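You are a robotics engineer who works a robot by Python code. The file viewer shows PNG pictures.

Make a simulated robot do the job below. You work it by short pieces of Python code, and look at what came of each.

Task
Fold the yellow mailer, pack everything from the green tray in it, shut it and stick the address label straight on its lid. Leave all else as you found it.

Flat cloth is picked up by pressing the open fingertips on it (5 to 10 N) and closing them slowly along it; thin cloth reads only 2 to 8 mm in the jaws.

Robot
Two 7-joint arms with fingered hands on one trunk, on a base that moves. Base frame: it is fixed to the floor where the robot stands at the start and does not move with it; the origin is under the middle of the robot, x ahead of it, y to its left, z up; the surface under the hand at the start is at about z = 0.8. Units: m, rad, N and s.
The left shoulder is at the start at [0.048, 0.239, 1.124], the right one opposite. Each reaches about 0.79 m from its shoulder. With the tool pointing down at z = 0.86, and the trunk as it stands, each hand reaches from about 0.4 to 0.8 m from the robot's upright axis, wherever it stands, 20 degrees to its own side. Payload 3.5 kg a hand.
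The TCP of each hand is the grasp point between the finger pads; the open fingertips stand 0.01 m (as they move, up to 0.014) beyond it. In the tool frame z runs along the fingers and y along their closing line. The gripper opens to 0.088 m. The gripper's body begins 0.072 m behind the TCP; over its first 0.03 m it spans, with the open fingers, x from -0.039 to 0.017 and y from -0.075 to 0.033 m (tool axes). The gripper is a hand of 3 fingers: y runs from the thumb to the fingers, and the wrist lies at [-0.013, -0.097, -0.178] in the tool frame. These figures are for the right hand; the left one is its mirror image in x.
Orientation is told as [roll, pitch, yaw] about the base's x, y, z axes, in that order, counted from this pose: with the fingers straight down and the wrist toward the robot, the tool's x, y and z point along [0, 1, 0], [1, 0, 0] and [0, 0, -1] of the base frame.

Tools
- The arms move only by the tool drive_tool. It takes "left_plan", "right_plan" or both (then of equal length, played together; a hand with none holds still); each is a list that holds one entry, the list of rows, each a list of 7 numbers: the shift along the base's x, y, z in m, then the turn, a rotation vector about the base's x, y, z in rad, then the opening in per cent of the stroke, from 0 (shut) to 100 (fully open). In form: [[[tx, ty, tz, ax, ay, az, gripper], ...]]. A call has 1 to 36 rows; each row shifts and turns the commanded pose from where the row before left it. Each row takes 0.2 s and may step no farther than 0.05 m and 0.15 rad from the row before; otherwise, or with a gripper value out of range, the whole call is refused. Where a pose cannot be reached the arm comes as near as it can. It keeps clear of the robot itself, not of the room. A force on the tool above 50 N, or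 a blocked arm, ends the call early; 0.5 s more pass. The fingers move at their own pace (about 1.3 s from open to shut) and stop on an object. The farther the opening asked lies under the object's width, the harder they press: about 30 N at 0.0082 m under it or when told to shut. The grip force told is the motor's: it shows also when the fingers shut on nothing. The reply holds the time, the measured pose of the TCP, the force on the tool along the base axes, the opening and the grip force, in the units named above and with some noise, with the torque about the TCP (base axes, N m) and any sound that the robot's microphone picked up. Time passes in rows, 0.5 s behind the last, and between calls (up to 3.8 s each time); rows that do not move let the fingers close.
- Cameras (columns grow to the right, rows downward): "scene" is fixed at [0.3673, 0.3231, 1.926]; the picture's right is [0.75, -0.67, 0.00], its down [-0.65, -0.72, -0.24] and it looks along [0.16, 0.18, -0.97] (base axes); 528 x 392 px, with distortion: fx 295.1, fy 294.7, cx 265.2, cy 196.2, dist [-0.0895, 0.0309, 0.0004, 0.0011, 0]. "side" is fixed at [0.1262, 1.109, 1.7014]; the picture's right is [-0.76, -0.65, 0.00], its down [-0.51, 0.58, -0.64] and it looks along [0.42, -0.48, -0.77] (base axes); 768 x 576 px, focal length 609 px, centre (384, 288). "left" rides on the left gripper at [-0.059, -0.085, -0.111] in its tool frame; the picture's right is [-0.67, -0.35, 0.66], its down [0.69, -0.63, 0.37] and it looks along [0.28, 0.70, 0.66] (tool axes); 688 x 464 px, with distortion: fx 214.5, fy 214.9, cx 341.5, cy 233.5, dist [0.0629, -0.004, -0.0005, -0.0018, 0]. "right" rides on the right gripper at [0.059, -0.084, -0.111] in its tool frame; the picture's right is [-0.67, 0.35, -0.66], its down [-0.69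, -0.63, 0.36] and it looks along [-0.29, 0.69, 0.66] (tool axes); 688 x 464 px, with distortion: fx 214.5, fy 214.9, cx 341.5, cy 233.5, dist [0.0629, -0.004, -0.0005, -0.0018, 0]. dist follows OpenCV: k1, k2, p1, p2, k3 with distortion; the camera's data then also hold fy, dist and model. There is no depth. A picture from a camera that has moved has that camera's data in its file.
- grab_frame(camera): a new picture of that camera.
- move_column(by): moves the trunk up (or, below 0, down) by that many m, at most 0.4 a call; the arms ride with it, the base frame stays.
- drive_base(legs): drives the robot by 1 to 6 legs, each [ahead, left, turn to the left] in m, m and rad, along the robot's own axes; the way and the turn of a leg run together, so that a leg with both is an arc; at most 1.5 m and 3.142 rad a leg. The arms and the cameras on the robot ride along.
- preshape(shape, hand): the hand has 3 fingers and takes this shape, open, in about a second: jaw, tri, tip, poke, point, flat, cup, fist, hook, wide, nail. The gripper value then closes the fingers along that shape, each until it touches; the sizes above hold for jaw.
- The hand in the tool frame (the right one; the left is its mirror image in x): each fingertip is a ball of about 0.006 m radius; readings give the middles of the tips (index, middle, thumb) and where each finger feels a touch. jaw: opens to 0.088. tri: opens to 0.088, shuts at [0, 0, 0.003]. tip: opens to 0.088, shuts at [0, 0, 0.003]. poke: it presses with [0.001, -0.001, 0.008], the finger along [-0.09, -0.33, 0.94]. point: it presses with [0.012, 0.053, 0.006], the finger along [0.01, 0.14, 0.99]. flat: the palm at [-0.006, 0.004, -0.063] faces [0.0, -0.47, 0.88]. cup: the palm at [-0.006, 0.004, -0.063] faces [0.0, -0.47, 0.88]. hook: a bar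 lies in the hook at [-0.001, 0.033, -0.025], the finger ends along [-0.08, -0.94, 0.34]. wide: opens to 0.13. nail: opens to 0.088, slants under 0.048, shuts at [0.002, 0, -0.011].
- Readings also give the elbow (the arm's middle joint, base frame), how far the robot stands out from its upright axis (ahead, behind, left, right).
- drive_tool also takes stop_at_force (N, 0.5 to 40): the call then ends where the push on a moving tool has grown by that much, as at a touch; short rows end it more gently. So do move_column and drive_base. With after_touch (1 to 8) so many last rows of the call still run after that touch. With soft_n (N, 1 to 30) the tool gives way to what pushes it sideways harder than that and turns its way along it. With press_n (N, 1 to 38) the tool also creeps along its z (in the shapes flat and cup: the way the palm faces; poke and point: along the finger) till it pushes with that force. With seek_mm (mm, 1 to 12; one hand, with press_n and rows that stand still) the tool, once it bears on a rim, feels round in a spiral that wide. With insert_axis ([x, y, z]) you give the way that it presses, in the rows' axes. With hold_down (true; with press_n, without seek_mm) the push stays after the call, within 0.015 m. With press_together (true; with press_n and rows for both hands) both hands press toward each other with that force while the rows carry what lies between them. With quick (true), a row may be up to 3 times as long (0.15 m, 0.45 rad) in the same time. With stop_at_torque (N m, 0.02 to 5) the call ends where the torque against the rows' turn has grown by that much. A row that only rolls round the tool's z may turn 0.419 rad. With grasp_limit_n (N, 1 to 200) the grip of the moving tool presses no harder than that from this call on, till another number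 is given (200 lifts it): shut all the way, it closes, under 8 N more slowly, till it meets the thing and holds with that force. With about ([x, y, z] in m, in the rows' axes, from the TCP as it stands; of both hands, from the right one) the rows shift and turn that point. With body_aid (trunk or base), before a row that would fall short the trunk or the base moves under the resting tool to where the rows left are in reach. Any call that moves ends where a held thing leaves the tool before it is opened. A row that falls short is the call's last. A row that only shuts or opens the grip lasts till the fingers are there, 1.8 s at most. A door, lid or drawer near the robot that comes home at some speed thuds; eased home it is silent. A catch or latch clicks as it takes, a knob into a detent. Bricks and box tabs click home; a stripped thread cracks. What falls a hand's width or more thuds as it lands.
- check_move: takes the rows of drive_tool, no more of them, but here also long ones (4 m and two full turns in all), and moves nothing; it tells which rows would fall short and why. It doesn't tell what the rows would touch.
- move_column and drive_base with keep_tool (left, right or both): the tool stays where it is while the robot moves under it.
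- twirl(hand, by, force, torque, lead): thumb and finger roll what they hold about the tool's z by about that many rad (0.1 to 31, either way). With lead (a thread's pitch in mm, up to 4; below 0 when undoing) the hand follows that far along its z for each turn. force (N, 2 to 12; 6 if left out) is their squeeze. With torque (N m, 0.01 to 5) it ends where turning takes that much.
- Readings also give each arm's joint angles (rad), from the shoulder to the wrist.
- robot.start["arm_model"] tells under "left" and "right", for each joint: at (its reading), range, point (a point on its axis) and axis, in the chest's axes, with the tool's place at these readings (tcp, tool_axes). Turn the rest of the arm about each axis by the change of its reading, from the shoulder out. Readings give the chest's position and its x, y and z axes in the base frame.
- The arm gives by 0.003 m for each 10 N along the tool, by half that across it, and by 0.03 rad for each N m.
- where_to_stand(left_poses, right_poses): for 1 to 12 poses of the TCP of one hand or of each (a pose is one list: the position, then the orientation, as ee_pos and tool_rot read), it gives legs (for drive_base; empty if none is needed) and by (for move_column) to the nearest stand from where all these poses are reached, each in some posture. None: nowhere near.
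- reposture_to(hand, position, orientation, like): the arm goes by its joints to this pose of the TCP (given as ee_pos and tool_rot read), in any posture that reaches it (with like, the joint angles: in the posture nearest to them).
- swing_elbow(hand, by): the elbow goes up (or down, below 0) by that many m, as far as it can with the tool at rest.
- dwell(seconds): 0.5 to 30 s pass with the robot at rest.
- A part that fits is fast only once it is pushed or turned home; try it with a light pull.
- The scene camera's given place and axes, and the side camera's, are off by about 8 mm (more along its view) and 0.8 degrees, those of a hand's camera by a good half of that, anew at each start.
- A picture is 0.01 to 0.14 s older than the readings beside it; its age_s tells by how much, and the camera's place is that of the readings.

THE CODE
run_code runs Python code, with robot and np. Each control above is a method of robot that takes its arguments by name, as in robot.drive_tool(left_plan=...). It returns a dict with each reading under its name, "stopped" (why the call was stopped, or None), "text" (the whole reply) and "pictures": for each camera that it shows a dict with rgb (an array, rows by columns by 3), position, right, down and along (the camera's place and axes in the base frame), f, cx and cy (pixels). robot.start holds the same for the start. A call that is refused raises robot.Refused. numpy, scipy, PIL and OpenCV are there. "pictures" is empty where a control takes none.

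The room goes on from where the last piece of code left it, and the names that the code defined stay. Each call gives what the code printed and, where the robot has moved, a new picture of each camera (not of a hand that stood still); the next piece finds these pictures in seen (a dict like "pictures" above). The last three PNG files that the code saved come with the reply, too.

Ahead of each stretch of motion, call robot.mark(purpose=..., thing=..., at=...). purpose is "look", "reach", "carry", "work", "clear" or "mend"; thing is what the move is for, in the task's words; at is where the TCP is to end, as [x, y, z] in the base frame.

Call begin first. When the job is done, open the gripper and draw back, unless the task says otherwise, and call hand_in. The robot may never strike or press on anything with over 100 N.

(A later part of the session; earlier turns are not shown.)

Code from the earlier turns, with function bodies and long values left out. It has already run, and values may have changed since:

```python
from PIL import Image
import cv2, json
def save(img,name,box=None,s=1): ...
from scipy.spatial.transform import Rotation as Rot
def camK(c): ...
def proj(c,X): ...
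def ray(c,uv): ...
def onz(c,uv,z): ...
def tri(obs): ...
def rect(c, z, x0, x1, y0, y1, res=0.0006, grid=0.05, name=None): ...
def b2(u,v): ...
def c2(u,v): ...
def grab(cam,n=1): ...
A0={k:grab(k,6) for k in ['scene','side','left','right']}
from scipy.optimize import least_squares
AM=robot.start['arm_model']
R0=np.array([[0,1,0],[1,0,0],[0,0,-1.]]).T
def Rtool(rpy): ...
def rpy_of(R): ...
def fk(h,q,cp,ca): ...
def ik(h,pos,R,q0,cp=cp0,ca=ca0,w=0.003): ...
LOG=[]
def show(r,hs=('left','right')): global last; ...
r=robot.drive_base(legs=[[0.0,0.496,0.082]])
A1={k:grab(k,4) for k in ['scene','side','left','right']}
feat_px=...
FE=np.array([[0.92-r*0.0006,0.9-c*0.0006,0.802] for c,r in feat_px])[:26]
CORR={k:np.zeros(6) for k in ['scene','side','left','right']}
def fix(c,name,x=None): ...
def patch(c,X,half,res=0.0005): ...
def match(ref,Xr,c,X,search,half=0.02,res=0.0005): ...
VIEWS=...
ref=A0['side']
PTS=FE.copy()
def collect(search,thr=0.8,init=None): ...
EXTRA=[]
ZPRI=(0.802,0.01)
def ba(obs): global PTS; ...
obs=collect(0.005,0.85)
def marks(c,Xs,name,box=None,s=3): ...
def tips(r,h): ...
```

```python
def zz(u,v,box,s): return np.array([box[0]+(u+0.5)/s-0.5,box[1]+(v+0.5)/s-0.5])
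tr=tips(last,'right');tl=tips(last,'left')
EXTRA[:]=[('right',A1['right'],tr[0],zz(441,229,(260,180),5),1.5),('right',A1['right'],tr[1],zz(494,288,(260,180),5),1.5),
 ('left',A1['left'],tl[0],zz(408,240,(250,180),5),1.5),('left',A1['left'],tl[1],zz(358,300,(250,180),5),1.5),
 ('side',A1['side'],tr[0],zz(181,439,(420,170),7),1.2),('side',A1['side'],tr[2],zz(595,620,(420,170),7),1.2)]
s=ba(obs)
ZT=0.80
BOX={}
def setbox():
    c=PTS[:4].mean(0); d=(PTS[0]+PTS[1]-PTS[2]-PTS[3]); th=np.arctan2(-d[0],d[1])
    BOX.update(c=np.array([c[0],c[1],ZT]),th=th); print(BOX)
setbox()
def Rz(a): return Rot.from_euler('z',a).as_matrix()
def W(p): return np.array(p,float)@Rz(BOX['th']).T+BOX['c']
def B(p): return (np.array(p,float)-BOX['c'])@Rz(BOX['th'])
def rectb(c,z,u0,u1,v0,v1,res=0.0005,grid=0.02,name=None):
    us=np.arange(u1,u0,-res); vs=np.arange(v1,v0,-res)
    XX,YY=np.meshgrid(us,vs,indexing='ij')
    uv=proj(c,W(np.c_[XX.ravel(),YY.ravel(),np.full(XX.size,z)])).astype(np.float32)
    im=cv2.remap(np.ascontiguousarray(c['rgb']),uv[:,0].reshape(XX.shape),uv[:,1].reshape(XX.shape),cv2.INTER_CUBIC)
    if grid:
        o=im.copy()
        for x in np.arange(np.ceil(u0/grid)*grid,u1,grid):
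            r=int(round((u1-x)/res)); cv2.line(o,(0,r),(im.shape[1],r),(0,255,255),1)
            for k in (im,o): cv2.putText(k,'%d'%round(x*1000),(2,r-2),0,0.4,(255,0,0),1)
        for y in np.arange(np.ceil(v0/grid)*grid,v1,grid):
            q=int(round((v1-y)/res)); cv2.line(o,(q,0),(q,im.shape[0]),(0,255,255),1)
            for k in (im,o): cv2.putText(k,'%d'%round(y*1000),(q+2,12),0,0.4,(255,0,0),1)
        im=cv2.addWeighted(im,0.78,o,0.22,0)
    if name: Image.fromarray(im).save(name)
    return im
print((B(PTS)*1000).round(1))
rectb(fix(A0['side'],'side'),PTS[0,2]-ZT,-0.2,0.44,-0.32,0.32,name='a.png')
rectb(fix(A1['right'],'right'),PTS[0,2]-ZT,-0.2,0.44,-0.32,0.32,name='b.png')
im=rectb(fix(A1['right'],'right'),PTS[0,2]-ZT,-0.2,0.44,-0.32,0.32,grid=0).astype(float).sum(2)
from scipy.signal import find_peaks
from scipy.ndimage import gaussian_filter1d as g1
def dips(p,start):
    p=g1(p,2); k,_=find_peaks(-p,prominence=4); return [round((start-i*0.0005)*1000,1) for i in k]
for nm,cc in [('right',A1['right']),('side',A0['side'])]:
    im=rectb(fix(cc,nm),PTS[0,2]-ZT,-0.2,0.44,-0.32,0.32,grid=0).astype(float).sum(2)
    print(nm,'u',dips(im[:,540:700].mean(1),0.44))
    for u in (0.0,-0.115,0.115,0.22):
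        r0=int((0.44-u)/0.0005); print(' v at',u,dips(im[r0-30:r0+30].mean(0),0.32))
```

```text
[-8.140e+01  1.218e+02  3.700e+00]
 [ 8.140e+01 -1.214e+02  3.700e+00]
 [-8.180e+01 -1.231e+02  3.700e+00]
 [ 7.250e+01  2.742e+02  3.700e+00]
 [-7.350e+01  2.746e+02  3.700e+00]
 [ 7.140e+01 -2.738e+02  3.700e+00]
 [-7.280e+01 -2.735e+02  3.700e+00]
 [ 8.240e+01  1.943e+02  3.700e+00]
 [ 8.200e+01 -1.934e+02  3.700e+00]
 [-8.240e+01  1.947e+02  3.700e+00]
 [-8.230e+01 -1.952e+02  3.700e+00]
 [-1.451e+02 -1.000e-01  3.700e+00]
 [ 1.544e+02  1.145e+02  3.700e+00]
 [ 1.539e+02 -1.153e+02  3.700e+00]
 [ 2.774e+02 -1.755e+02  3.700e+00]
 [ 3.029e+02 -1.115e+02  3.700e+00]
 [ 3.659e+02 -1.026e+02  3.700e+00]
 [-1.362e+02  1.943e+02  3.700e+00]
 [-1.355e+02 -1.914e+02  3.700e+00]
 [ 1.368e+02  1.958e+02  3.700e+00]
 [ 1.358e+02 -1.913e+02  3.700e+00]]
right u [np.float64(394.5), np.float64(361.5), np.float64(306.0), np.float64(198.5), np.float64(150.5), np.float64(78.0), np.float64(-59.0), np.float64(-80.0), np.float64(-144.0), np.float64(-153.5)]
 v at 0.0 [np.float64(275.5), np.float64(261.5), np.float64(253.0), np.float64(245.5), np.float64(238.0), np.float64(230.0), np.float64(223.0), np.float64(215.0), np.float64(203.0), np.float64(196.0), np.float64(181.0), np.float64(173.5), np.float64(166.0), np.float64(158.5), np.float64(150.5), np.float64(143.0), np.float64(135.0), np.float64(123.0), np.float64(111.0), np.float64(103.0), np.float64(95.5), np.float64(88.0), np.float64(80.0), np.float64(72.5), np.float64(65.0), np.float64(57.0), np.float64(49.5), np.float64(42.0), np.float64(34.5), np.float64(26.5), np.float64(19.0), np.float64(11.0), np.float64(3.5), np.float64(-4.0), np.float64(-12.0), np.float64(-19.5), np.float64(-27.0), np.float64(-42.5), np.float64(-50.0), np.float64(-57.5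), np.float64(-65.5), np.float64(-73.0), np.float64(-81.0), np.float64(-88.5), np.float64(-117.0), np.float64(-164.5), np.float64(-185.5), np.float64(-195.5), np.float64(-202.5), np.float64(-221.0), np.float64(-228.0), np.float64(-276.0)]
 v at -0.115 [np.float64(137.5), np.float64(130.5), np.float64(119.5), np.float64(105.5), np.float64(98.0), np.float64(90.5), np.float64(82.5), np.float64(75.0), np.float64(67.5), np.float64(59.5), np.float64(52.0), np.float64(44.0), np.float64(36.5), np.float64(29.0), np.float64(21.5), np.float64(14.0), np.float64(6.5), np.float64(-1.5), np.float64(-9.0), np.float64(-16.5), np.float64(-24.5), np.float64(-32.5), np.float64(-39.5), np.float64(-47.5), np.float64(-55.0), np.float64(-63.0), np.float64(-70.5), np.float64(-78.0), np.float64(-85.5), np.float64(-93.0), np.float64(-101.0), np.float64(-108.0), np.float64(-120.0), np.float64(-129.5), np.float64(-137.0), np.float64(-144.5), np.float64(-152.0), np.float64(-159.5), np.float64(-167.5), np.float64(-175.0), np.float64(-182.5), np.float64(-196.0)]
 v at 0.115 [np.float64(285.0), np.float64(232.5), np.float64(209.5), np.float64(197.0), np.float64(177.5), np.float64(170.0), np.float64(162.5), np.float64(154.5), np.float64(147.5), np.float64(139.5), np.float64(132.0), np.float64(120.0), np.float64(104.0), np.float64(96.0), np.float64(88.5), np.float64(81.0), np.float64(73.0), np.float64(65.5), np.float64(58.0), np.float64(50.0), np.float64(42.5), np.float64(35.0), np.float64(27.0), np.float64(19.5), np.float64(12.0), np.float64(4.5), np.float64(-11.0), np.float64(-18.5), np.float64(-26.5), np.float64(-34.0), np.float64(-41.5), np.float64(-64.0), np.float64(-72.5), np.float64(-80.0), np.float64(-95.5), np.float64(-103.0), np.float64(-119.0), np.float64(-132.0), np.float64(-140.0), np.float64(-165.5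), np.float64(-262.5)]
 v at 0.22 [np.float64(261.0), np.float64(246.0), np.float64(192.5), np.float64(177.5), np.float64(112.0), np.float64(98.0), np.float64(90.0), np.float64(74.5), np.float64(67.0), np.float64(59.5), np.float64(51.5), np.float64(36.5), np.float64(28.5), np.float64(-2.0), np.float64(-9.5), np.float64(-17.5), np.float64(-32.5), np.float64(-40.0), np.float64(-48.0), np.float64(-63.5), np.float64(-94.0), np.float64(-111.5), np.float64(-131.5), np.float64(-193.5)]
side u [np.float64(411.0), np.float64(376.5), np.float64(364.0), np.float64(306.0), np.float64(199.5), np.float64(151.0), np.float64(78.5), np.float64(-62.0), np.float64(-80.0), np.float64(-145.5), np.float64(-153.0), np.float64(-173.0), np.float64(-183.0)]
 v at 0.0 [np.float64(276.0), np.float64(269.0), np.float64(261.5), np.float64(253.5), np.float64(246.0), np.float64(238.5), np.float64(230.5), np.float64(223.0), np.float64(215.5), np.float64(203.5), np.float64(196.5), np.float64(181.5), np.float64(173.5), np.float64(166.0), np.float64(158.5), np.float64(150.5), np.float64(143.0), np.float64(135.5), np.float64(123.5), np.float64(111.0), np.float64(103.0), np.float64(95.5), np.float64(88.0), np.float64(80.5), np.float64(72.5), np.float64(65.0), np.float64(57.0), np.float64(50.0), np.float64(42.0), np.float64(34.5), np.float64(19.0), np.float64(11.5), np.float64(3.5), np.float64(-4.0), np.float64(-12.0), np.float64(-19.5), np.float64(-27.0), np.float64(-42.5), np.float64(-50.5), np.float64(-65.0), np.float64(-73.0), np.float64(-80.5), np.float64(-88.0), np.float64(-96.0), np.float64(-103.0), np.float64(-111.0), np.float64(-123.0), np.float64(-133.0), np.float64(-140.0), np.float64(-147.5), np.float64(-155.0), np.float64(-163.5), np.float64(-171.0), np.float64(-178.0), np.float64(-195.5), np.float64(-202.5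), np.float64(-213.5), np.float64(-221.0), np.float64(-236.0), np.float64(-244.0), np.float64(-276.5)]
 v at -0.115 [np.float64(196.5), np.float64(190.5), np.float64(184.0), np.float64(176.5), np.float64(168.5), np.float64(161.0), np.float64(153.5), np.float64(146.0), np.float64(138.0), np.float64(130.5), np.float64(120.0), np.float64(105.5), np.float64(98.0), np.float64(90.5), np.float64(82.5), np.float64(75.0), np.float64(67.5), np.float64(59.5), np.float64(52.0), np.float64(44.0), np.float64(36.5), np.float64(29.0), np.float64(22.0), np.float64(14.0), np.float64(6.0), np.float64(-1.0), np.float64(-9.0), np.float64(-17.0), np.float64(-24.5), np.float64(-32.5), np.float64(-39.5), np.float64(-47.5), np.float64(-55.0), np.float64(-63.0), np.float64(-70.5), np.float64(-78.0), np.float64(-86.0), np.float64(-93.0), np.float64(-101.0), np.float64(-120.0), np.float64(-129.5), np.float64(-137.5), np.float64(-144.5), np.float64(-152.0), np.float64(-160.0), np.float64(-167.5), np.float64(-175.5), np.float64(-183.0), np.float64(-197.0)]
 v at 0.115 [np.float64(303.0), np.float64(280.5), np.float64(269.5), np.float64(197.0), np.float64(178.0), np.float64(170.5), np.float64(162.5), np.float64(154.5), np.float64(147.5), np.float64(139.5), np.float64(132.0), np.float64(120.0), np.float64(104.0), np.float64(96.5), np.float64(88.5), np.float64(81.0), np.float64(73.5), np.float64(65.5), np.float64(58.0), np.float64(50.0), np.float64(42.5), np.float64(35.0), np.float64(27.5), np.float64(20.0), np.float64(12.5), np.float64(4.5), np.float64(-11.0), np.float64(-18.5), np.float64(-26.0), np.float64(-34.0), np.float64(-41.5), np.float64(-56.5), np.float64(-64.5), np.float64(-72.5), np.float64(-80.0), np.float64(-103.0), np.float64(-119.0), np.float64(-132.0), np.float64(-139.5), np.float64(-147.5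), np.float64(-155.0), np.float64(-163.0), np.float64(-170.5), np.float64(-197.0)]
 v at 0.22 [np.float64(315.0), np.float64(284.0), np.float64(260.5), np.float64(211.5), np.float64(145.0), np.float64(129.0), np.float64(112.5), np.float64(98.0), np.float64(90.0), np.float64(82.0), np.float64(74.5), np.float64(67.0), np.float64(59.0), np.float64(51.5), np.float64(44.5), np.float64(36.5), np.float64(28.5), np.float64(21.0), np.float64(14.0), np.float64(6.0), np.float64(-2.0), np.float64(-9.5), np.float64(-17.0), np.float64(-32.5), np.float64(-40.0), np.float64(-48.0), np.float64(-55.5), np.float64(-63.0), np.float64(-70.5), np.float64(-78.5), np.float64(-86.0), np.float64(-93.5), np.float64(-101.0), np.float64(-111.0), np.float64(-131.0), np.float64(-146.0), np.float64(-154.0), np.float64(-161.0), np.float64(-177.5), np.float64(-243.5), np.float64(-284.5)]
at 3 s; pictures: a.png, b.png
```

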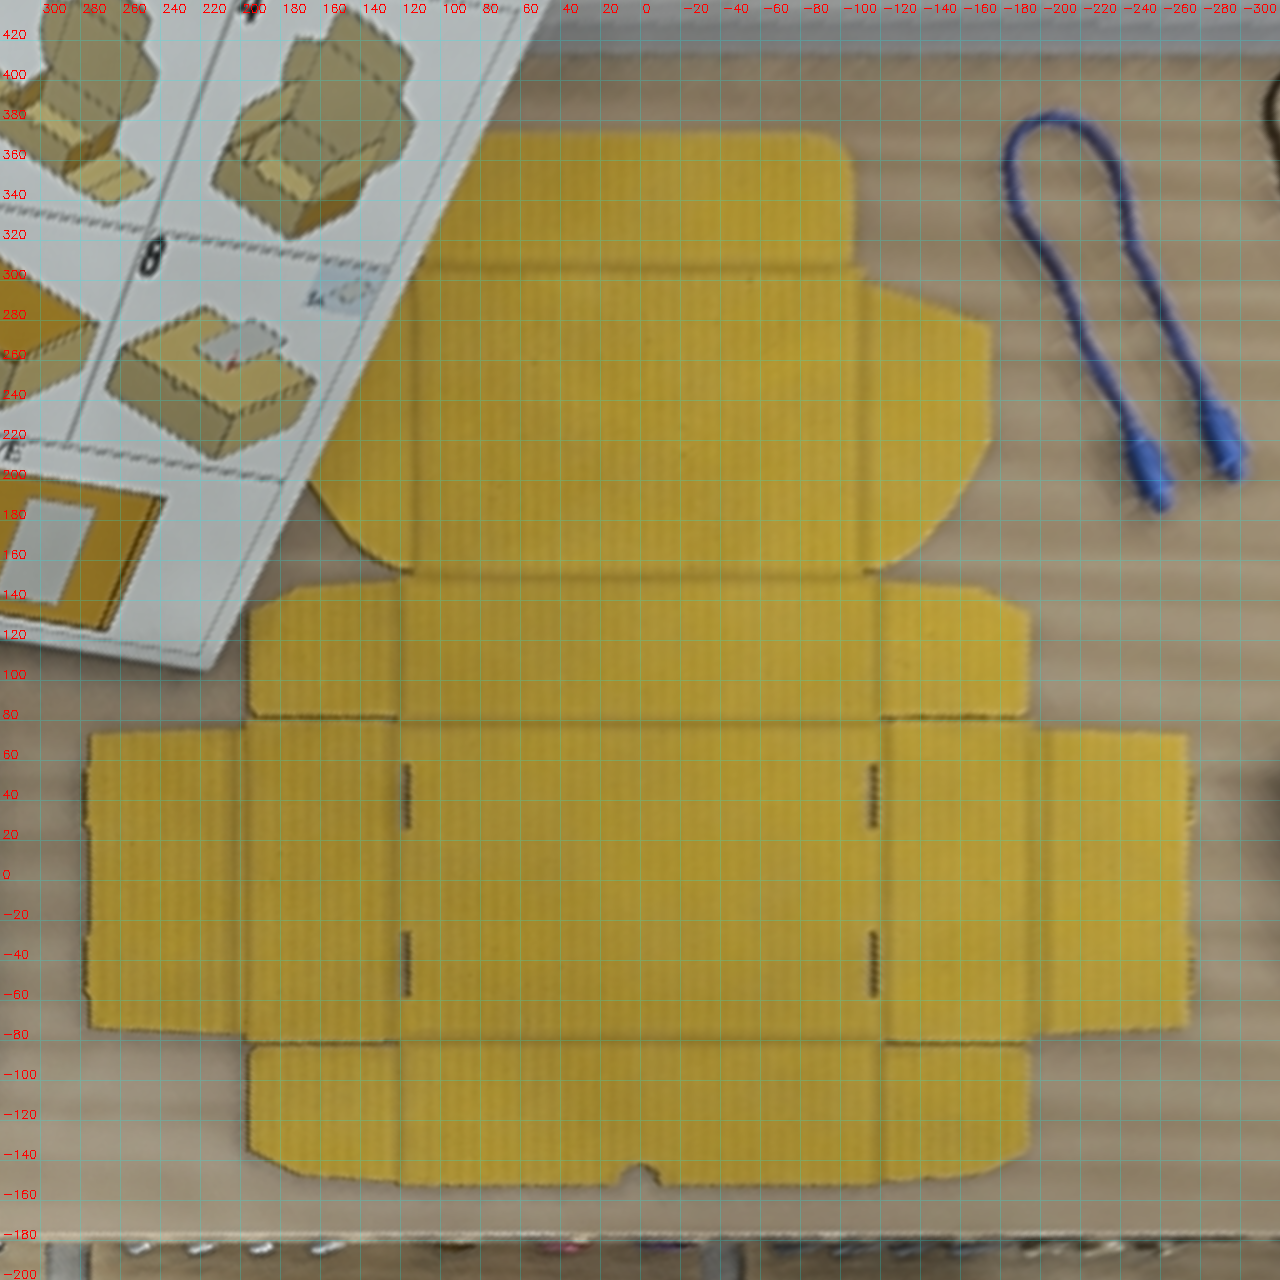

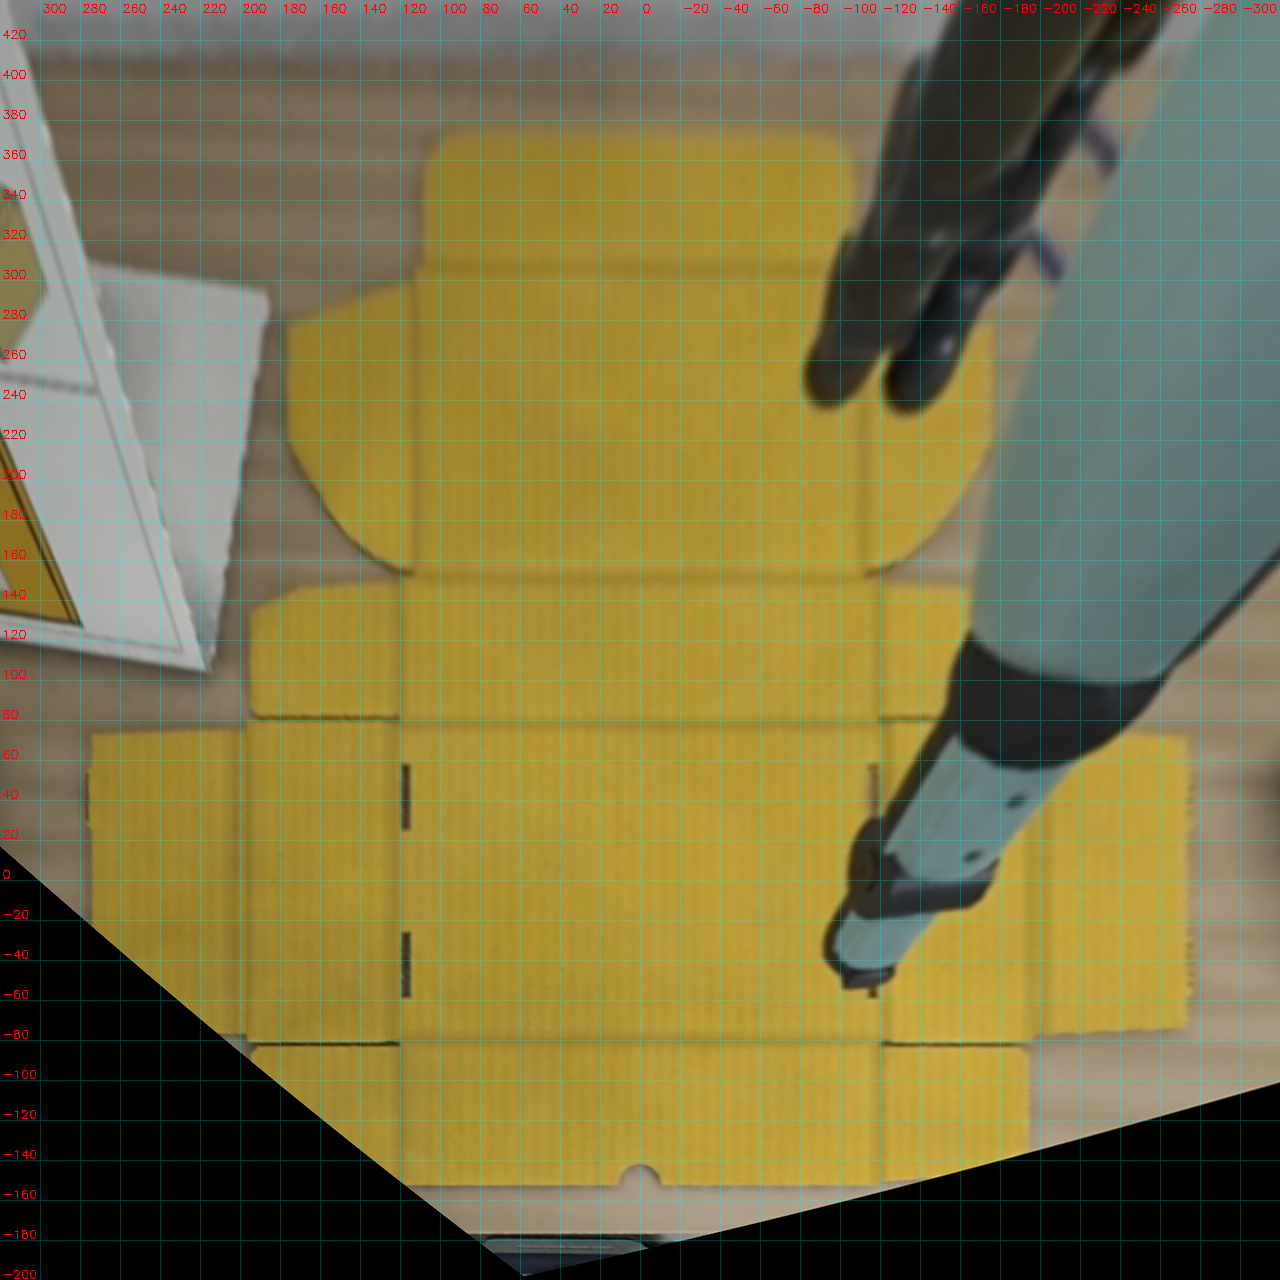

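```python
from scipy.spatial.transform import Slerp
print(BOX,PTS[0,2],{k:v.round(4) for k,v in CORR.items()})
np.set_printoptions(suppress=True,precision=4,linewidth=160)
d2r=np.pi/180
def RB(yaw=0,pitch=0,roll=0):
    # tool orientation in the box frame: yaw about z, then own pitch (neg: fingers point along tool y), own roll
    return Rz(BOX['th']+yaw*d2r)@Rot.from_euler('x',roll*d2r).as_matrix()@Rot.from_euler('y',pitch*d2r).as_matrix()@R0
GR={'left':100.,'right':100.}
def cur(h): return np.array(last[h+'_ee_pos'],float),Rtool(last[h+'_tool_rot']),GR[h]
def nsteps(a,b,dp,dr): return max(np.linalg.norm(b[0]-a[0])/dp,Rot.from_matrix(b[1]@a[1].T).magnitude()/dr)
def lerp(a,b,t):
    return (a[0]+(b[0]-a[0])*t,Rot.from_rotvec(Rot.from_matrix(b[1]@a[1].T).as_rotvec()*t).as_matrix()@a[1],a[2]+(b[2]-a[2])*t)
def sample(h,wps,n=None,dp=0.035,dr=0.12,start=None,smooth=0):
    P=[start or cur(h)]
    for w in wps:
        P.append((np.array(w[0],float) if w[0] is not None else P[-1][0],w[1] if len(w)>1 and w[1] is not None else P[-1][1],w[2] if len(w)>2 and w[2] is not None else P[-1][2]))
    L=np.array([max(nsteps(a,b,dp,dr),1e-6) for a,b in zip(P,P[1:])]); S=np.r_[0,np.cumsum(L)]
    n=n or max(1,int(np.ceil(S[-1]-1e-6)))
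    out=[P[0]]
    for k in range(1,n+1):
        s=S[-1]*k/n; i=min(np.searchsorted(S,s,'left')-1,len(L)-1); i=max(i,0)
        out.append(lerp(P[i],P[i+1],min(1,(s-S[i])/L[i])))
    for _ in range(smooth):
        out=[out[0]]+[lerp(b,lerp(a,c,0.5),0.5) for a,b,c in zip(out,out[1:],out[2:])]+[out[-1]]
    return out
def torows(ps): return [[*map(float,b[0]-a[0]),*map(float,Rot.from_matrix(b[1]@a[1].T).as_rotvec()),float(np.clip(b[2],0,100))] for a,b in zip(ps,ps[1:])]
def plan(left=None,right=None,hold=0,n=None,**k):
    w={h:v for h,v in (('left',left),('right',right)) if v}
    n=n or max(len(sample(h,v,**k))-1 for h,v in w.items())
    out={}
    for h,v in w.items():
        ps=sample(h,v,n=n,**k); out[h]=torows(ps+[ps[-1]]*hold)
    return out
def chk(pl):
    n=len(next(iter(pl.values()))); m=int(np.ceil(n/36))
    if m>1:
        pl={h:[[*np.sum([x[:3] for x in r[i:i+m]],0),*np.prod([Rot.from_rotvec(x[3:6]) for x in r[i:i+m]][::-1]).as_rotvec(),r[i][6]] for i in range(0,n,m)] for h,r in pl.items()}
    r=robot.check_move(**{h+'_plan':[[list(map(float,x)) for x in v]] for h,v in pl.items()}); print(n,'rows:',r['text']); return r
def run(pl,quiet=False,**k):
    n=len(next(iter(pl.values())))
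    for i in range(0,n,36):
        r=robot.drive_tool(**{h+'_plan':[v[i:i+36]] for h,v in pl.items()},**k)
        for h,v in pl.items(): GR[h]=v[min(i+36,n)-1][6]
        if r['stopped']: break
    rep(r,list(pl))
    return r
def rep(r,hs=('left','right')):
    global last
    last=r; LOG.append({k:v for k,v in r.items() if k!='pictures'})
    ex=[l for l in r['text'].split('\n') if not l.startswith(('left_','right_','time_s','chest','trunk travel','stands out','robot x'))]
    print('t',r.get('time_s'),'stopped',r.get('stopped'),ex or '')
    for h in hs:
        Rb=Rz(-BOX['th'])@Rtool(r[h+'_tool_rot']); e=Rot.from_matrix(Rb@R0.T).as_euler('ZXY',degrees=True)
        print(' ',h,'uvz',(B(r[h+'_ee_pos'])*1000).round(1),'y/p/r',e[[0,2,1]].round(1),'F',(np.array(r[h+'_contact_force'])@Rz(BOX['th'])).round(1),'w',r[h+'_gripper_width'],'g',r[h+'_finger_force'],[ (k,v) for k,v in r.items() if k.startswith(h) and 'touch' in k] or '')
pl=plan(left=[(W([-0.05,0.17,0.17]),RB(-45),50),(W([0.005,0.05,0.09]),RB(-70),30),(W([0.005,0.05,0.03]),RB(-70),30)],right=[(W([-0.12,-0.06,0.12]),RB(0,-10),50),(W([-0.142,-0.06,0.035]),RB(0,-15),50)],smooth=2)
r=chk(pl); print(r.keys())
```

```text
{'c': array([0.49078304, 0.53983223, 0.8       ]), 'th': np.float64(0.09527833184077852)} 0.8037207606407256 {'scene': array([-0.0021,  0.0025, -0.0016,  0.0127,  0.0036,  0.0083]), 'side': array([ 0.0004,  0.001 ,  0.0021, -0.0015,  0.0057,  0.0003]), 'left': array([-0.0005, -0.0004, -0.0001,  0.0001, -0.0037, -0.0019]), 'right': array([ 0.0029,  0.0011, -0.0024,  0.0012, -0.0002,  0.0051])}
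15 rows: left hand would fall short: row 11, 12, 13, 14, 15 (row 11: joint 1, 2 at its end (1 is at the shoulder); short by 0.021 m and 0.052 rad; another posture of the arm reaches the last pose; with body_aid the robot looks for a place from which the rows are in reach)
right hand would fall short: row 13, 14, 15 (row 13: the arm would meet the robot's body; short by 0.008 m and 0.0 rad; another posture of the arm reaches the last pose; with body_aid the robot looks for a place from which the rows are in reach)
left fingertips at the last pose, as now bent (base frame): [[0.506, 0.546, 0.829], [0.519, 0.551, 0.828], [0.468, 0.637, 0.83]]
right fingertips at the last pose, as now bent (base frame): [[0.401, 0.478, 0.847], [0.403, 0.464, 0.846], [0.306, 0.463, 0.822]]
dict_keys(['stopped', 'text', 'left hand would fall short', 'right hand would fall short', 'left fingertips at the last pose, as now bent (base frame)', 'right fingertips at the last pose, as now bent (base frame)', 'pictures'])
at 3 s; pictures: scene, side
```

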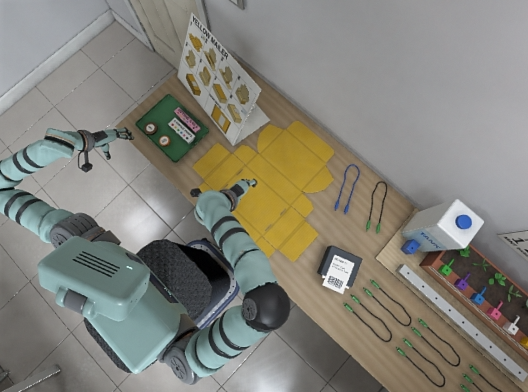

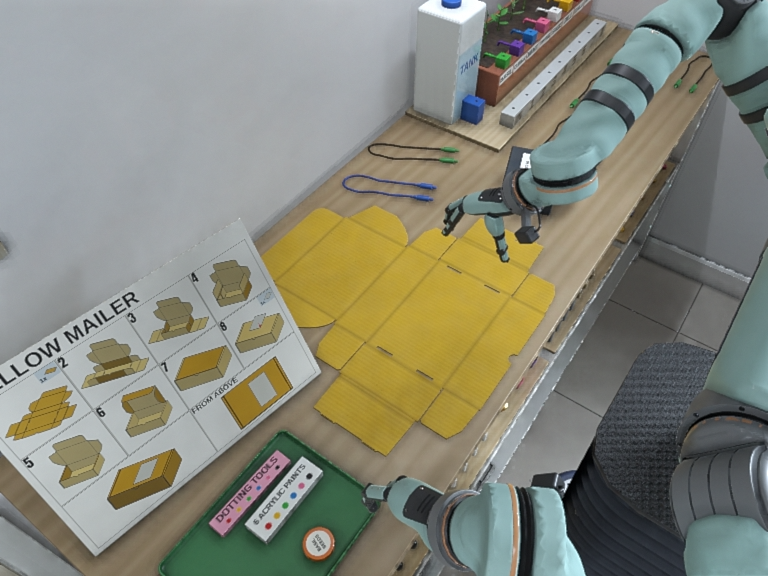

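```python
def chest(): return np.array(last['chest position']),np.array(last['chest axes'])
def sols(h,pos,R,n=30,seed=0):
    rng=np.random.default_rng(seed); rg=np.array(AM[h]['range']); out=[]
    cp,ca=chest()
    for i in range(n):
        q0=rg[:,0]+(rg[:,1]-rg[:,0])*rng.uniform(0.1,0.9,7)
        q,e=ik(h,pos,R,q0,cp,ca)
        if e<0.002: out.append((q,B(fk(h,q,cp,ca)[2][3]),np.min(np.minimum(q-rg[:,0],rg[:,1]-q))))
    return sorted(out,key=lambda o:-o[1][2])
for q,el,m in sols('left',W([0,0.05,0.06]),RB(-60),40): print(q.round(2),el.round(2),round(m,2))
for yaw,pit,v in [(0,0,-0.06),(0,-8,-0.06),(15,-15,-0.06),(25,-15,-0.06),(15,-10,-0.08),(0,-15,-0.1),(30,-25,-0.06)]:
    pl=plan(right=[(W([-0.12,v,0.12]),RB(yaw,pit),50),(W([-0.145,v,0.012]),RB(yaw,pit),50)])
    r=robot.check_move(right_plan=[pl['right']]); print(yaw,pit,v,r['text'].split('\n')[0][:200])
```

```text
[ 2.24  0.6  -2.54  1.78  1.53  0.19  0.55] [-0.16  0.25  0.48] 0.03
[ 2.14  0.72 -2.37  1.79 -2.55 -0.01 -1.67] [-0.15  0.28  0.46] 0.19
[ 2.14  0.72 -2.37  1.79  0.48  0.01  1.58] [-0.15  0.28  0.46] 0.19
[ 2.14  0.72 -2.36  1.79 -0.58  0.01  2.62] [-0.15  0.29  0.46] 0.2
[ 2.11  0.75 -2.33  1.79 -1.39  0.04 -2.89] [-0.15  0.29  0.45] 0.12
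[ 1.92  0.88 -2.03  1.8  -1.72  0.32 -2.86] [-0.15  0.34  0.41] 0.14
[ 1.72  0.94 -1.77  1.8  -1.86  0.53 -2.97] [-0.16  0.37  0.37] 0.03
[ 1.72  0.94 -1.77  1.8  -1.86  0.53 -2.97] [-0.16  0.37  0.37] 0.03
[ 1.58  0.95 -1.58  1.8   1.55 -0.69  0.44] [-0.16  0.38  0.34] 0.71
[ 1.5   0.94 -1.47  1.8   1.54 -0.77  0.43] [-0.16  0.39  0.32] 0.71
[ 1.21  0.87 -1.07  1.8  -2.21  1.09  2.97] [-0.18  0.39  0.25] 0.03
[ 1.21  0.87 -1.07  1.8  -2.21  1.09  2.97] [-0.18  0.39  0.25] 0.03
[ 1.16  0.84 -1.    1.79  1.51 -1.16  0.41] [-0.18  0.39  0.23] 0.72
[ 1.1   0.8  -0.91  1.79  1.51 -1.23  0.41] [-0.19  0.38  0.21] 0.72
[ 0.98  0.69 -0.73  1.78 -2.46  1.41  2.73] [-0.2   0.37  0.17] 0.28
[ 0.93  0.63 -0.64  1.78 -2.54  1.51  2.65] [-0.21  0.36  0.16] 0.32
[ 0.92  0.61 -0.61  1.78 -2.57  1.54  2.62] [-0.21  0.35  0.15] 0.29
[ 0.88  0.55 -0.55  1.78  1.46 -1.61  0.37] [-0.22  0.34  0.14] 0.73
[ 0.85  0.51 -0.5   1.78  1.45 -1.67  0.36] [-0.22  0.33  0.13] 0.74
[ 0.81  0.42 -0.4   1.77 -2.82  1.78  2.38] [-0.23  0.31  0.11] 0.04
[ 0.81  0.41 -0.4   1.77 -2.83  1.79  2.37] [-0.23  0.31  0.11] 0.03
[ 0.8   0.38 -0.36  1.77  1.41 -1.83  0.34] [-0.23  0.3   0.1 ] 0.74
[ 0.78 -0.37  0.32  1.77  2.32  2.41  1.29] [-0.28  0.11  0.09] 0.03
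[ 0.74  0.18 -0.18  1.77  1.35 -2.04  0.29] [-0.25  0.25  0.08] 0.58
[ 0.74  0.14 -0.16  1.77  1.34 -2.07  0.28] [-0.25  0.24  0.08] 0.54
[ 0.73  0.05 -0.07  1.77  1.3  -2.16  0.24] [-0.26  0.22  0.07] 0.45
0 0 -0.06 every row is in reach
0 -8 -0.06 right hand would fall short: row 8 (row 8: the arm would meet the robot's body; short by 0.031 m and 0.0 rad; another posture of the arm reaches the last pose; with body_aid the robot looks for a plac
15 -15 -0.06 right hand would fall short: row 4, 5, 6, 7, 8 (row 4: joint 5 at its end (1 is at the shoulder); short by 0.011 m and 0.035 rad; another posture of the arm reaches the last pose; with body_aid the ro
25 -15 -0.06 right hand would fall short: row 4, 5, 6, 7, 8 (row 4: joint 5 at its end (1 is at the shoulder); short by 0.018 m and 0.07 rad; another posture of the arm reaches the last pose; with body_aid the rob
15 -10 -0.08 right hand would fall short: row 5, 6, 7, 8 (row 5: joint 4, 5 at its end (1 is at the shoulder); short by 0.029 m and 0.052 rad; another posture of the arm reaches the last pose; with body_aid the ro
0 -15 -0.1 right hand would fall short: row 5, 6, 7, 8 (row 5: joint 4, 5 at its end (1 is at the shoulder); short by 0.012 m and 0.017 rad; another posture of the arm reaches the last pose; with body_aid the ro
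30 -25 -0.06 right hand would fall short: row 4, 5, 6, 7, 8, 9 (row 4: joint 5 at its end (1 is at the shoulder); short by 0.017 m and 0.087 rad; another posture of the arm reaches the last pose; with body_aid the
at 3 s; pictures: scene, side
```

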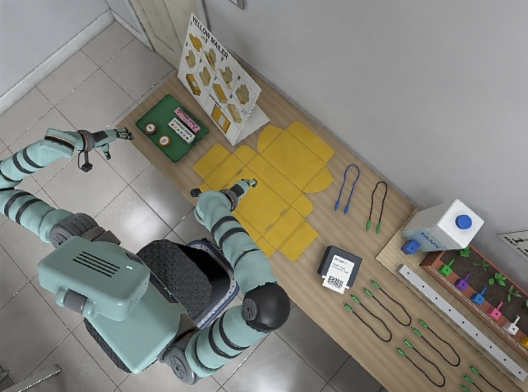

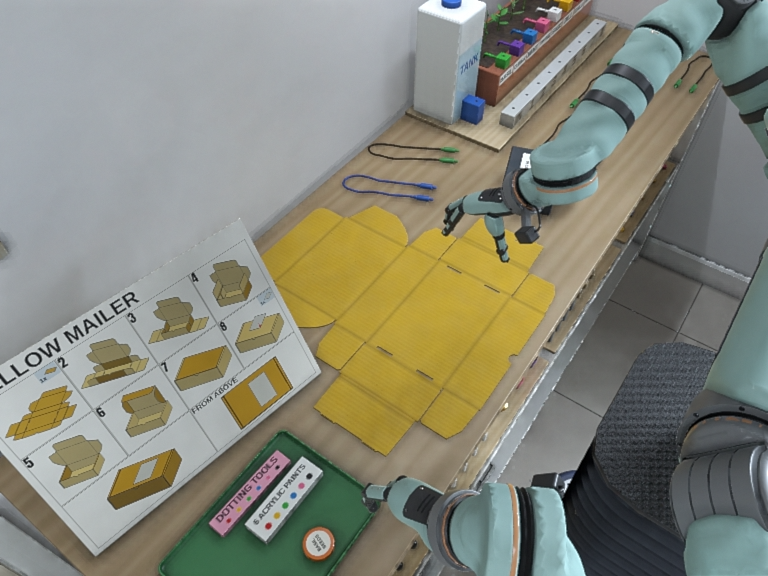

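```python
def ikm(h,pos,R,q0,elz=None):
    cp,ca=chest(); rg=np.array(AM[h]['range']); lo,hi=rg[:,0]+0.02,rg[:,1]-0.02; mid=rg.mean(1); half=(rg[:,1]-rg[:,0])/2
    def f(q):
        t,Rt,p=fk(h,q,cp,ca)
        return np.r_[t-pos,0.2*Rot.from_matrix(Rt@R.T).as_rotvec(),0.0005*((q-mid)/half)**3,0.01*(B(p[3])[2]-elz) if elz else 0]
    s=least_squares(f,np.clip(q0,lo+1e-3,hi-1e-3),bounds=(lo,hi),max_nfev=80); q=s.x
    return q,np.linalg.norm(s.fun[:6]),np.min(np.minimum(q-rg[:,0],rg[:,1]-q)),B(fk(h,q,cp,ca)[2][3])
qB=np.array([1.3,0.9,-1.2,1.9,1.0,-1.0,1.0])
for p,a in [((-0.14,-0.06,0.01),(0,0,0)),((-0.14,-0.06,0.01),(0,-15,0)),((-0.14,-0.06,0.01),(20,-15,0)),((-0.05,-0.06,0.06),(0,0,0)),((0.15,-0.15,0.01),(0,0,0)),((0.15,-0.15,0.01),(45,0,0)),((0.12,-0.19,0.01),(90,-15,0)),((0.07,-0.1,0.06),(0,0,50)),((0,-0.26,0.01),(90,-15,0)),((0,-0.12,0.05),(90,10,0)),((0,-0.12,0.05),(90,40,0)),((0,-0.35,0.08),(20,-60,0))]:
    q,e,m,el=ikm('right',W(p),RB(*a),qB,0.27); print(p,a,round(e,4),round(m,2),q.round(2),el.round(2))
```

```text
(-0.14, -0.06, 0.01) (0, 0, 0) 0.0 0.21 [ 1.44  0.69 -1.66  2.3   1.18 -1.97  2.68] [-0.15 -0.34  0.27]
(-0.14, -0.06, 0.01) (0, -15, 0) 0.0 0.02 [ 1.41  0.6  -1.8   2.34  1.05 -2.31  2.98] [-0.15 -0.32  0.24]
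(-0.14, -0.06, 0.01) (20, -15, 0) 0.0 0.11 [ 1.41  0.78 -1.85  2.4   0.56 -1.76  2.44] [-0.17 -0.37  0.26]
(-0.05, -0.06, 0.06) (0, 0, 0) 0.0 0.41 [ 1.39  0.76 -1.35  2.1   1.26 -1.85  2.25] [-0.16 -0.36  0.27]
(0.15, -0.15, 0.01) (0, 0, 0) 0.0 1.11 [ 1.41  0.71 -1.4   1.24  1.17 -1.06  1.38] [-0.16 -0.34  0.27]
(0.15, -0.15, 0.01) (45, 0, 0) 0.0 0.91 [ 1.4   0.72 -1.36  1.01  1.95 -0.79 -0.15] [-0.16 -0.35  0.27]
(0.12, -0.19, 0.01) (90, -15, 0) 0.0059 0.02 [ 1.37  0.48 -1.08  0.2   2.84 -1.71 -1.3 ] [-0.15 -0.28  0.24]
(0.07, -0.1, 0.06) (0, 0, 50) 0.0 0.85 [ 1.23  1.04 -1.37  1.66  0.97 -0.25  1.68] [-0.21 -0.44  0.27]
(0, -0.26, 0.01) (90, -15, 0) 0.0 0.06 [ 1.07  1.14 -1.16  1.28  2.81 -1.28 -1.29] [-0.25 -0.47  0.26]
(0, -0.12, 0.05) (90, 10, 0) 0.0 0.79 [ 1.31  0.88 -1.15  1.56  2.07 -1.33 -0.35] [-0.18 -0.39  0.27]
(0, -0.12, 0.05) (90, 40, 0) 0.0 0.89 [ 1.44  0.63 -1.22  1.44  1.97 -1.89  0.11] [-0.15 -0.32  0.27]
(0, -0.35, 0.08) (20, -60, 0) 0.0 0.65 [ 0.4   1.45 -0.92  1.86  1.29  0.91 -0.51] [-0.39 -0.53  0.26]
at 3 s; pictures: none, as the robot has not moved
```

```python
def repost(h,p,R,q):
    r=robot.reposture_to(hand=h,position=[float(x) for x in p],orientation=[float(x) for x in rpy_of(R)],like=[float(x) for x in q]); rep(r,[h]); print(r[h+'_joint angles'],B(r[h+'_elbow'])); return r
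def mark(purpose,thing,p): robot.mark(purpose=purpose,thing=thing,at=[round(float(x),4) for x in p])
pR=W([-0.13,-0.075,0.12]); RR=RB(15,-10)
qR,e,m,el=ikm('right',pR,RR,qB,0.2); print(qR,e,m,el)
for p in [(-0.145,-0.07,0.01),(-0.05,-0.06,0.06)]: print(ikm('right',W(p),RR,qR,0.18))
pL=W([-0.01,0.09,0.13]); RL=RB(-65,0)
qL,e,m,el=ikm('left',pL,RL,qB,0.27); print(qL,e,m,el)
```

```text
[ 0.2609 -0.3814 -0.3793  2.4933  0.4408 -2.3091  0.6474] 0.003302640877579233 0.020000000000000462 [-0.4098 -0.1154  0.0431]
(array([-0.2052, -0.3804, -0.4411,  2.3652,  0.1385, -1.5461,  0.1738]), np.float64(6.691968481001409e-06), np.float64(0.021002041165547047), array([-0.5249, -0.1171,  0.0486]))
(array([ 0.3075, -0.381 , -0.2043,  2.1651,  0.2848, -1.8287,  0.3851]), np.float64(4.592006293785973e-06), np.float64(0.020407561200317725), array([-0.3965, -0.1187,  0.0437]))
[ 1.2049  0.9975 -0.8884  1.8824  1.7965 -1.2648  0.2996] 1.6636797112101808e-07 0.6309049932819106 [-0.1962  0.421   0.27  ]
at 3 s; pictures: none, as the robot has not moved
```

```python
for a in [(0,0,0),(15,-10,0),(30,-10,0)]:
  for p in [(-0.14,-0.07,0.01),(-0.11,-0.08,0.11)]:
    print(a,p)
    for elz in (0.33,0.26,0.18,0.1):
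        best=None
        for q0 in ([1.4,0.8,-1.7,2.3,0.7,-1.8,2.4],[1.0,1.0,-1.0,2.3,1.2,-1.8,2.0],[1.8,0.7,-2.0,2.3,-2.4,1.6,-0.9]):
            q,e,m,el=ikm('right',W(p),RB(*a),np.array(q0),elz)
            if e<0.002 and abs(el[2]-elz)<0.03: print('   ',round(m,2),q.round(2),el.round(2))
```

```text
(0, 0, 0) (-0.14, -0.07, 0.01)
    0.19 [ 1.66  0.68 -1.88  2.32  1.14 -1.78  2.78] [-0.14 -0.32  0.32]
    0.19 [ 1.66  0.68 -1.88  2.32  1.14 -1.78  2.78] [-0.14 -0.32  0.32]
    0.19 [ 1.39  0.73 -1.62  2.33  1.15 -1.99  2.64] [-0.16 -0.35  0.26]
    0.19 [ 1.39  0.73 -1.62  2.33  1.15 -1.99  2.64] [-0.16 -0.35  0.26]
    0.19 [ 1.07  0.7  -1.32  2.32  1.14 -2.2   2.46] [-0.2  -0.37  0.18]
    0.19 [ 1.07  0.7  -1.32  2.32  1.14 -2.2   2.46] [-0.2  -0.37  0.18]
    0.2 [ 0.74  0.55 -1.02  2.31  1.04 -2.36  2.19] [-0.27 -0.35  0.1 ]
    0.2 [ 0.74  0.55 -1.02  2.31  1.04 -2.36  2.19] [-0.27 -0.35  0.1 ]
(0, 0, 0) (-0.11, -0.08, 0.11)
    0.13 [ 1.57  0.88 -1.41  2.39  1.47 -1.97  2.51] [-0.16 -0.37  0.33]
    0.13 [ 1.57  0.88 -1.41  2.39  1.47 -1.97  2.51] [-0.16 -0.37  0.33]
    0.13 [ 1.32  0.81 -1.16  2.38  1.54 -2.24  2.48] [-0.17 -0.38  0.26]
    0.13 [ 1.32  0.81 -1.16  2.38  1.54 -2.24  2.48] [-0.17 -0.38  0.26]
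    0.14 [ 1.08  0.67 -0.91  2.37  1.63 -2.57  2.49] [-0.19 -0.36  0.19]
    0.14 [ 1.08  0.67 -0.91  2.37  1.63 -2.57  2.49] [-0.19 -0.36  0.19]
(15, -10, 0) (-0.14, -0.07, 0.01)
    0.12 [ 1.65  0.72 -2.02  2.4   0.74 -1.74  2.68] [-0.14 -0.33  0.32]
    0.12 [ 1.65  0.72 -2.02  2.4   0.74 -1.74  2.68] [-0.14 -0.33  0.32]
    0.11 [ 1.36  0.81 -1.74  2.4   0.73 -1.81  2.42] [-0.17 -0.38  0.26]
    0.11 [ 1.36  0.81 -1.74  2.4   0.73 -1.81  2.42] [-0.17 -0.38  0.26]
    0.11 [ 1.    0.8  -1.39  2.4   0.69 -1.87  2.1 ] [-0.22 -0.4   0.18]
    0.11 [ 1.    0.8  -1.39  2.4   0.69 -1.87  2.1 ] [-0.22 -0.4   0.18]
    0.12 [ 0.63  0.67 -1.04  2.4   0.6  -1.9   1.72] [-0.3  -0.39  0.1 ]
    0.12 [ 0.63  0.67 -1.04  2.4   0.6  -1.9   1.72] [-0.3  -0.39  0.1 ]
(15, -10, 0) (-0.11, -0.08, 0.11)
    0.02 [ 1.17  0.89 -1.12  2.49  1.12 -1.97  2.07] [-0.2  -0.41  0.24]
    0.02 [ 1.17  0.89 -1.12  2.49  1.12 -1.97  2.07] [-0.2  -0.41  0.24]
    0.03 [ 0.97  0.78 -0.92  2.49  1.13 -2.12  1.95] [-0.22 -0.4   0.18]
    0.03 [ 0.97  0.78 -0.92  2.49  1.13 -2.12  1.95] [-0.22 -0.4   0.18]
    0.04 [ 0.72  0.54 -0.68  2.47  1.1  -2.31  1.72] [-0.26 -0.36  0.1 ]
    0.04 [ 0.72  0.54 -0.68  2.47  1.1  -2.31  1.72] [-0.26 -0.36  0.1 ]
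(30, -10, 0) (-0.14, -0.07, 0.01)
    0.11 [ 1.61  0.86 -2.01  2.4   0.46 -1.38  2.31] [-0.16 -0.37  0.32]
    0.11 [ 1.61  0.86 -2.01  2.4   0.46 -1.38  2.31] [-0.16 -0.37  0.32]
    0.1 [ 1.28  0.94 -1.67  2.41  0.52 -1.42  1.99] [-0.2  -0.41  0.26]
    0.1 [ 1.28  0.94 -1.67  2.41  0.52 -1.42  1.99] [-0.2  -0.41  0.26]
    0.11 [ 0.9   0.91 -1.27  2.41  0.59 -1.48  1.65] [-0.25 -0.43  0.18]
    0.11 [ 0.9   0.91 -1.27  2.41  0.59 -1.48  1.65] [-0.25 -0.43  0.18]
    0.12 [ 0.54  0.73 -0.9   2.4   0.63 -1.56  1.28] [-0.32 -0.41  0.1 ]
    0.12 [ 0.54  0.73 -0.9   2.39  0.63 -1.56  1.28] [-0.32 -0.41  0.1 ]
(30, -10, 0) (-0.11, -0.08, 0.11)
    0.02 [ 1.47  1.11 -1.45  2.49  0.91 -1.36  1.83] [-0.2  -0.43  0.33]
    0.02 [ 1.47  1.11 -1.45  2.49  0.91 -1.36  1.83] [-0.2  -0.43  0.33]
    0.03 [ 1.16  1.04 -1.12  2.49  1.01 -1.53  1.66] [-0.22 -0.44  0.26]
    0.03 [ 1.16  1.04 -1.12  2.49  1.01 -1.53  1.66] [-0.22 -0.44  0.26]
    0.04 [ 0.88  0.87 -0.81  2.48  1.09 -1.74  1.48] [-0.25 -0.43  0.18]
    0.04 [ 0.88  0.87 -0.81  2.48  1.09 -1.74  1.48] [-0.25 -0.43  0.18]
    0.05 [ 0.66  0.6  -0.56  2.46  1.12 -1.99  1.29] [-0.28 -0.38  0.1 ]
    0.05 [ 0.66  0.6  -0.56  2.46  1.12 -1.99  1.29] [-0.28 -0.38  0.1 ]
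at 3 s; pictures: none, as the robot has not moved
```

```python
pR=W([-0.125,-0.075,0.09]); RR=RB(15,-5)
qR,e,m,el=ikm('right',pR,RR,np.array([1.2,0.85,-1.4,2.35,0.9,-1.9,2.2]),0.22); print(qR,e,m,el)
assert e<0.001
mark('reach','front wall of the yellow mailer',pR)
r=robot.preshape(shape='nail',hand='right'); rep(r,['right']); print(r['right_fingertips'])
r=repost('right',pR,RR,qR)
mark('reach','base of the yellow mailer',pL)
r=repost('left',pL,RL,qL)
print(r['text'])
```

```text
[ 1.1296  0.8405 -1.1221  2.4718  1.1872 -2.0305  2.0883] 2.5899282092907056e-06 0.04145639411137081 [-0.201  -0.3995  0.2198]
t 3.9 stopped None 
  right uvz [-44.9   3.1 228.3] y/p/r [-1.   0.2 -0.1] F [ 0.6 -0.7  0.5] w 0.0879 g 0.0 
[[0.0005, 0.0487, 0.0019], [-0.0065, -0.0024, -0.0383], [0.0001, -0.0505, 0.0014]]
t 8.1 stopped None 
  right uvz [-123.1  -74.9   90.5] y/p/r [15.1 -5.   0.2] F [ 0.3  0.2 -0.4] w 0.0879 g 0.0 
[1.121, 0.846, -1.114, 2.48, 1.183, -2.026, 2.084] [-0.2038 -0.4013  0.2203]
t 11.9 stopped None 
  left uvz [-10.1  90.9 129.9] y/p/r [-64.9   0.1  -0.1] F [ 0.3 -0.   0.6] w 0.0877 g 0.1 
[1.208, 1.002, -0.885, 1.899, 1.792, -1.272, 0.321] [-0.1976  0.4205  0.2727]
time_s: 11.9
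left_ee_pos: [0.4721, 0.6294, 0.9299]
left_tool_rot: [-0.001, 0.002, -1.038]
left_contact_force: [0.3, 0.0, 0.6]
left_wrist_torque: [-0.01, -0.02, 0.03]
left_gripper_width: 0.0877
left_finger_force: 0.1
left_shape: jaw
left_fingertips: [[-0.0048, 0.0495, 0.0021], [0.0097, 0.05, 0.0041], [0.0003, -0.0501, 0.0005]]
left_joint angles: [1.208, 1.002, -0.885, 1.899, 1.792, -1.272, 0.321]
left_elbow: [0.2541, 0.9396, 1.0727]
right_ee_pos: [0.3738, 0.4521, 0.8901]
right_tool_rot: [0.004, -0.088, 0.358]
right_contact_force: [-0.4, 0.6, 0.5]
right_wrist_torque: [-0.04, -0.04, -0.02]
right_gripper_width: 0.0879
right_finger_force: 0.1
right_shape: nail
right_fingertips: [[-0.0004, 0.0483, 0.0021], [-0.0069, -0.0027, -0.0392], [0.0001, -0.0505, 0.0014]]
right_joint angles: [1.122, 0.846, -1.112, 2.487, 1.192, -2.039, 2.094]
right_elbow: [0.33, 0.1234, 1.0189]
trunk travel left (down, up): [-0.2, 0.255]
robot x, y, heading: [-0.0154, 0.4948, 0.083]
stands out: [0.545, 0.23, 0.496, 0.459]
chest position: [0.0053, 0.4929, 1.1211]
chest axes: [[0.9814, 0.0797, -0.1745], [-0.081, 0.9967, -0.0002], [0.1739, 0.0143, 0.9847]]
at 12 s; pictures: scene, right, left, side
```

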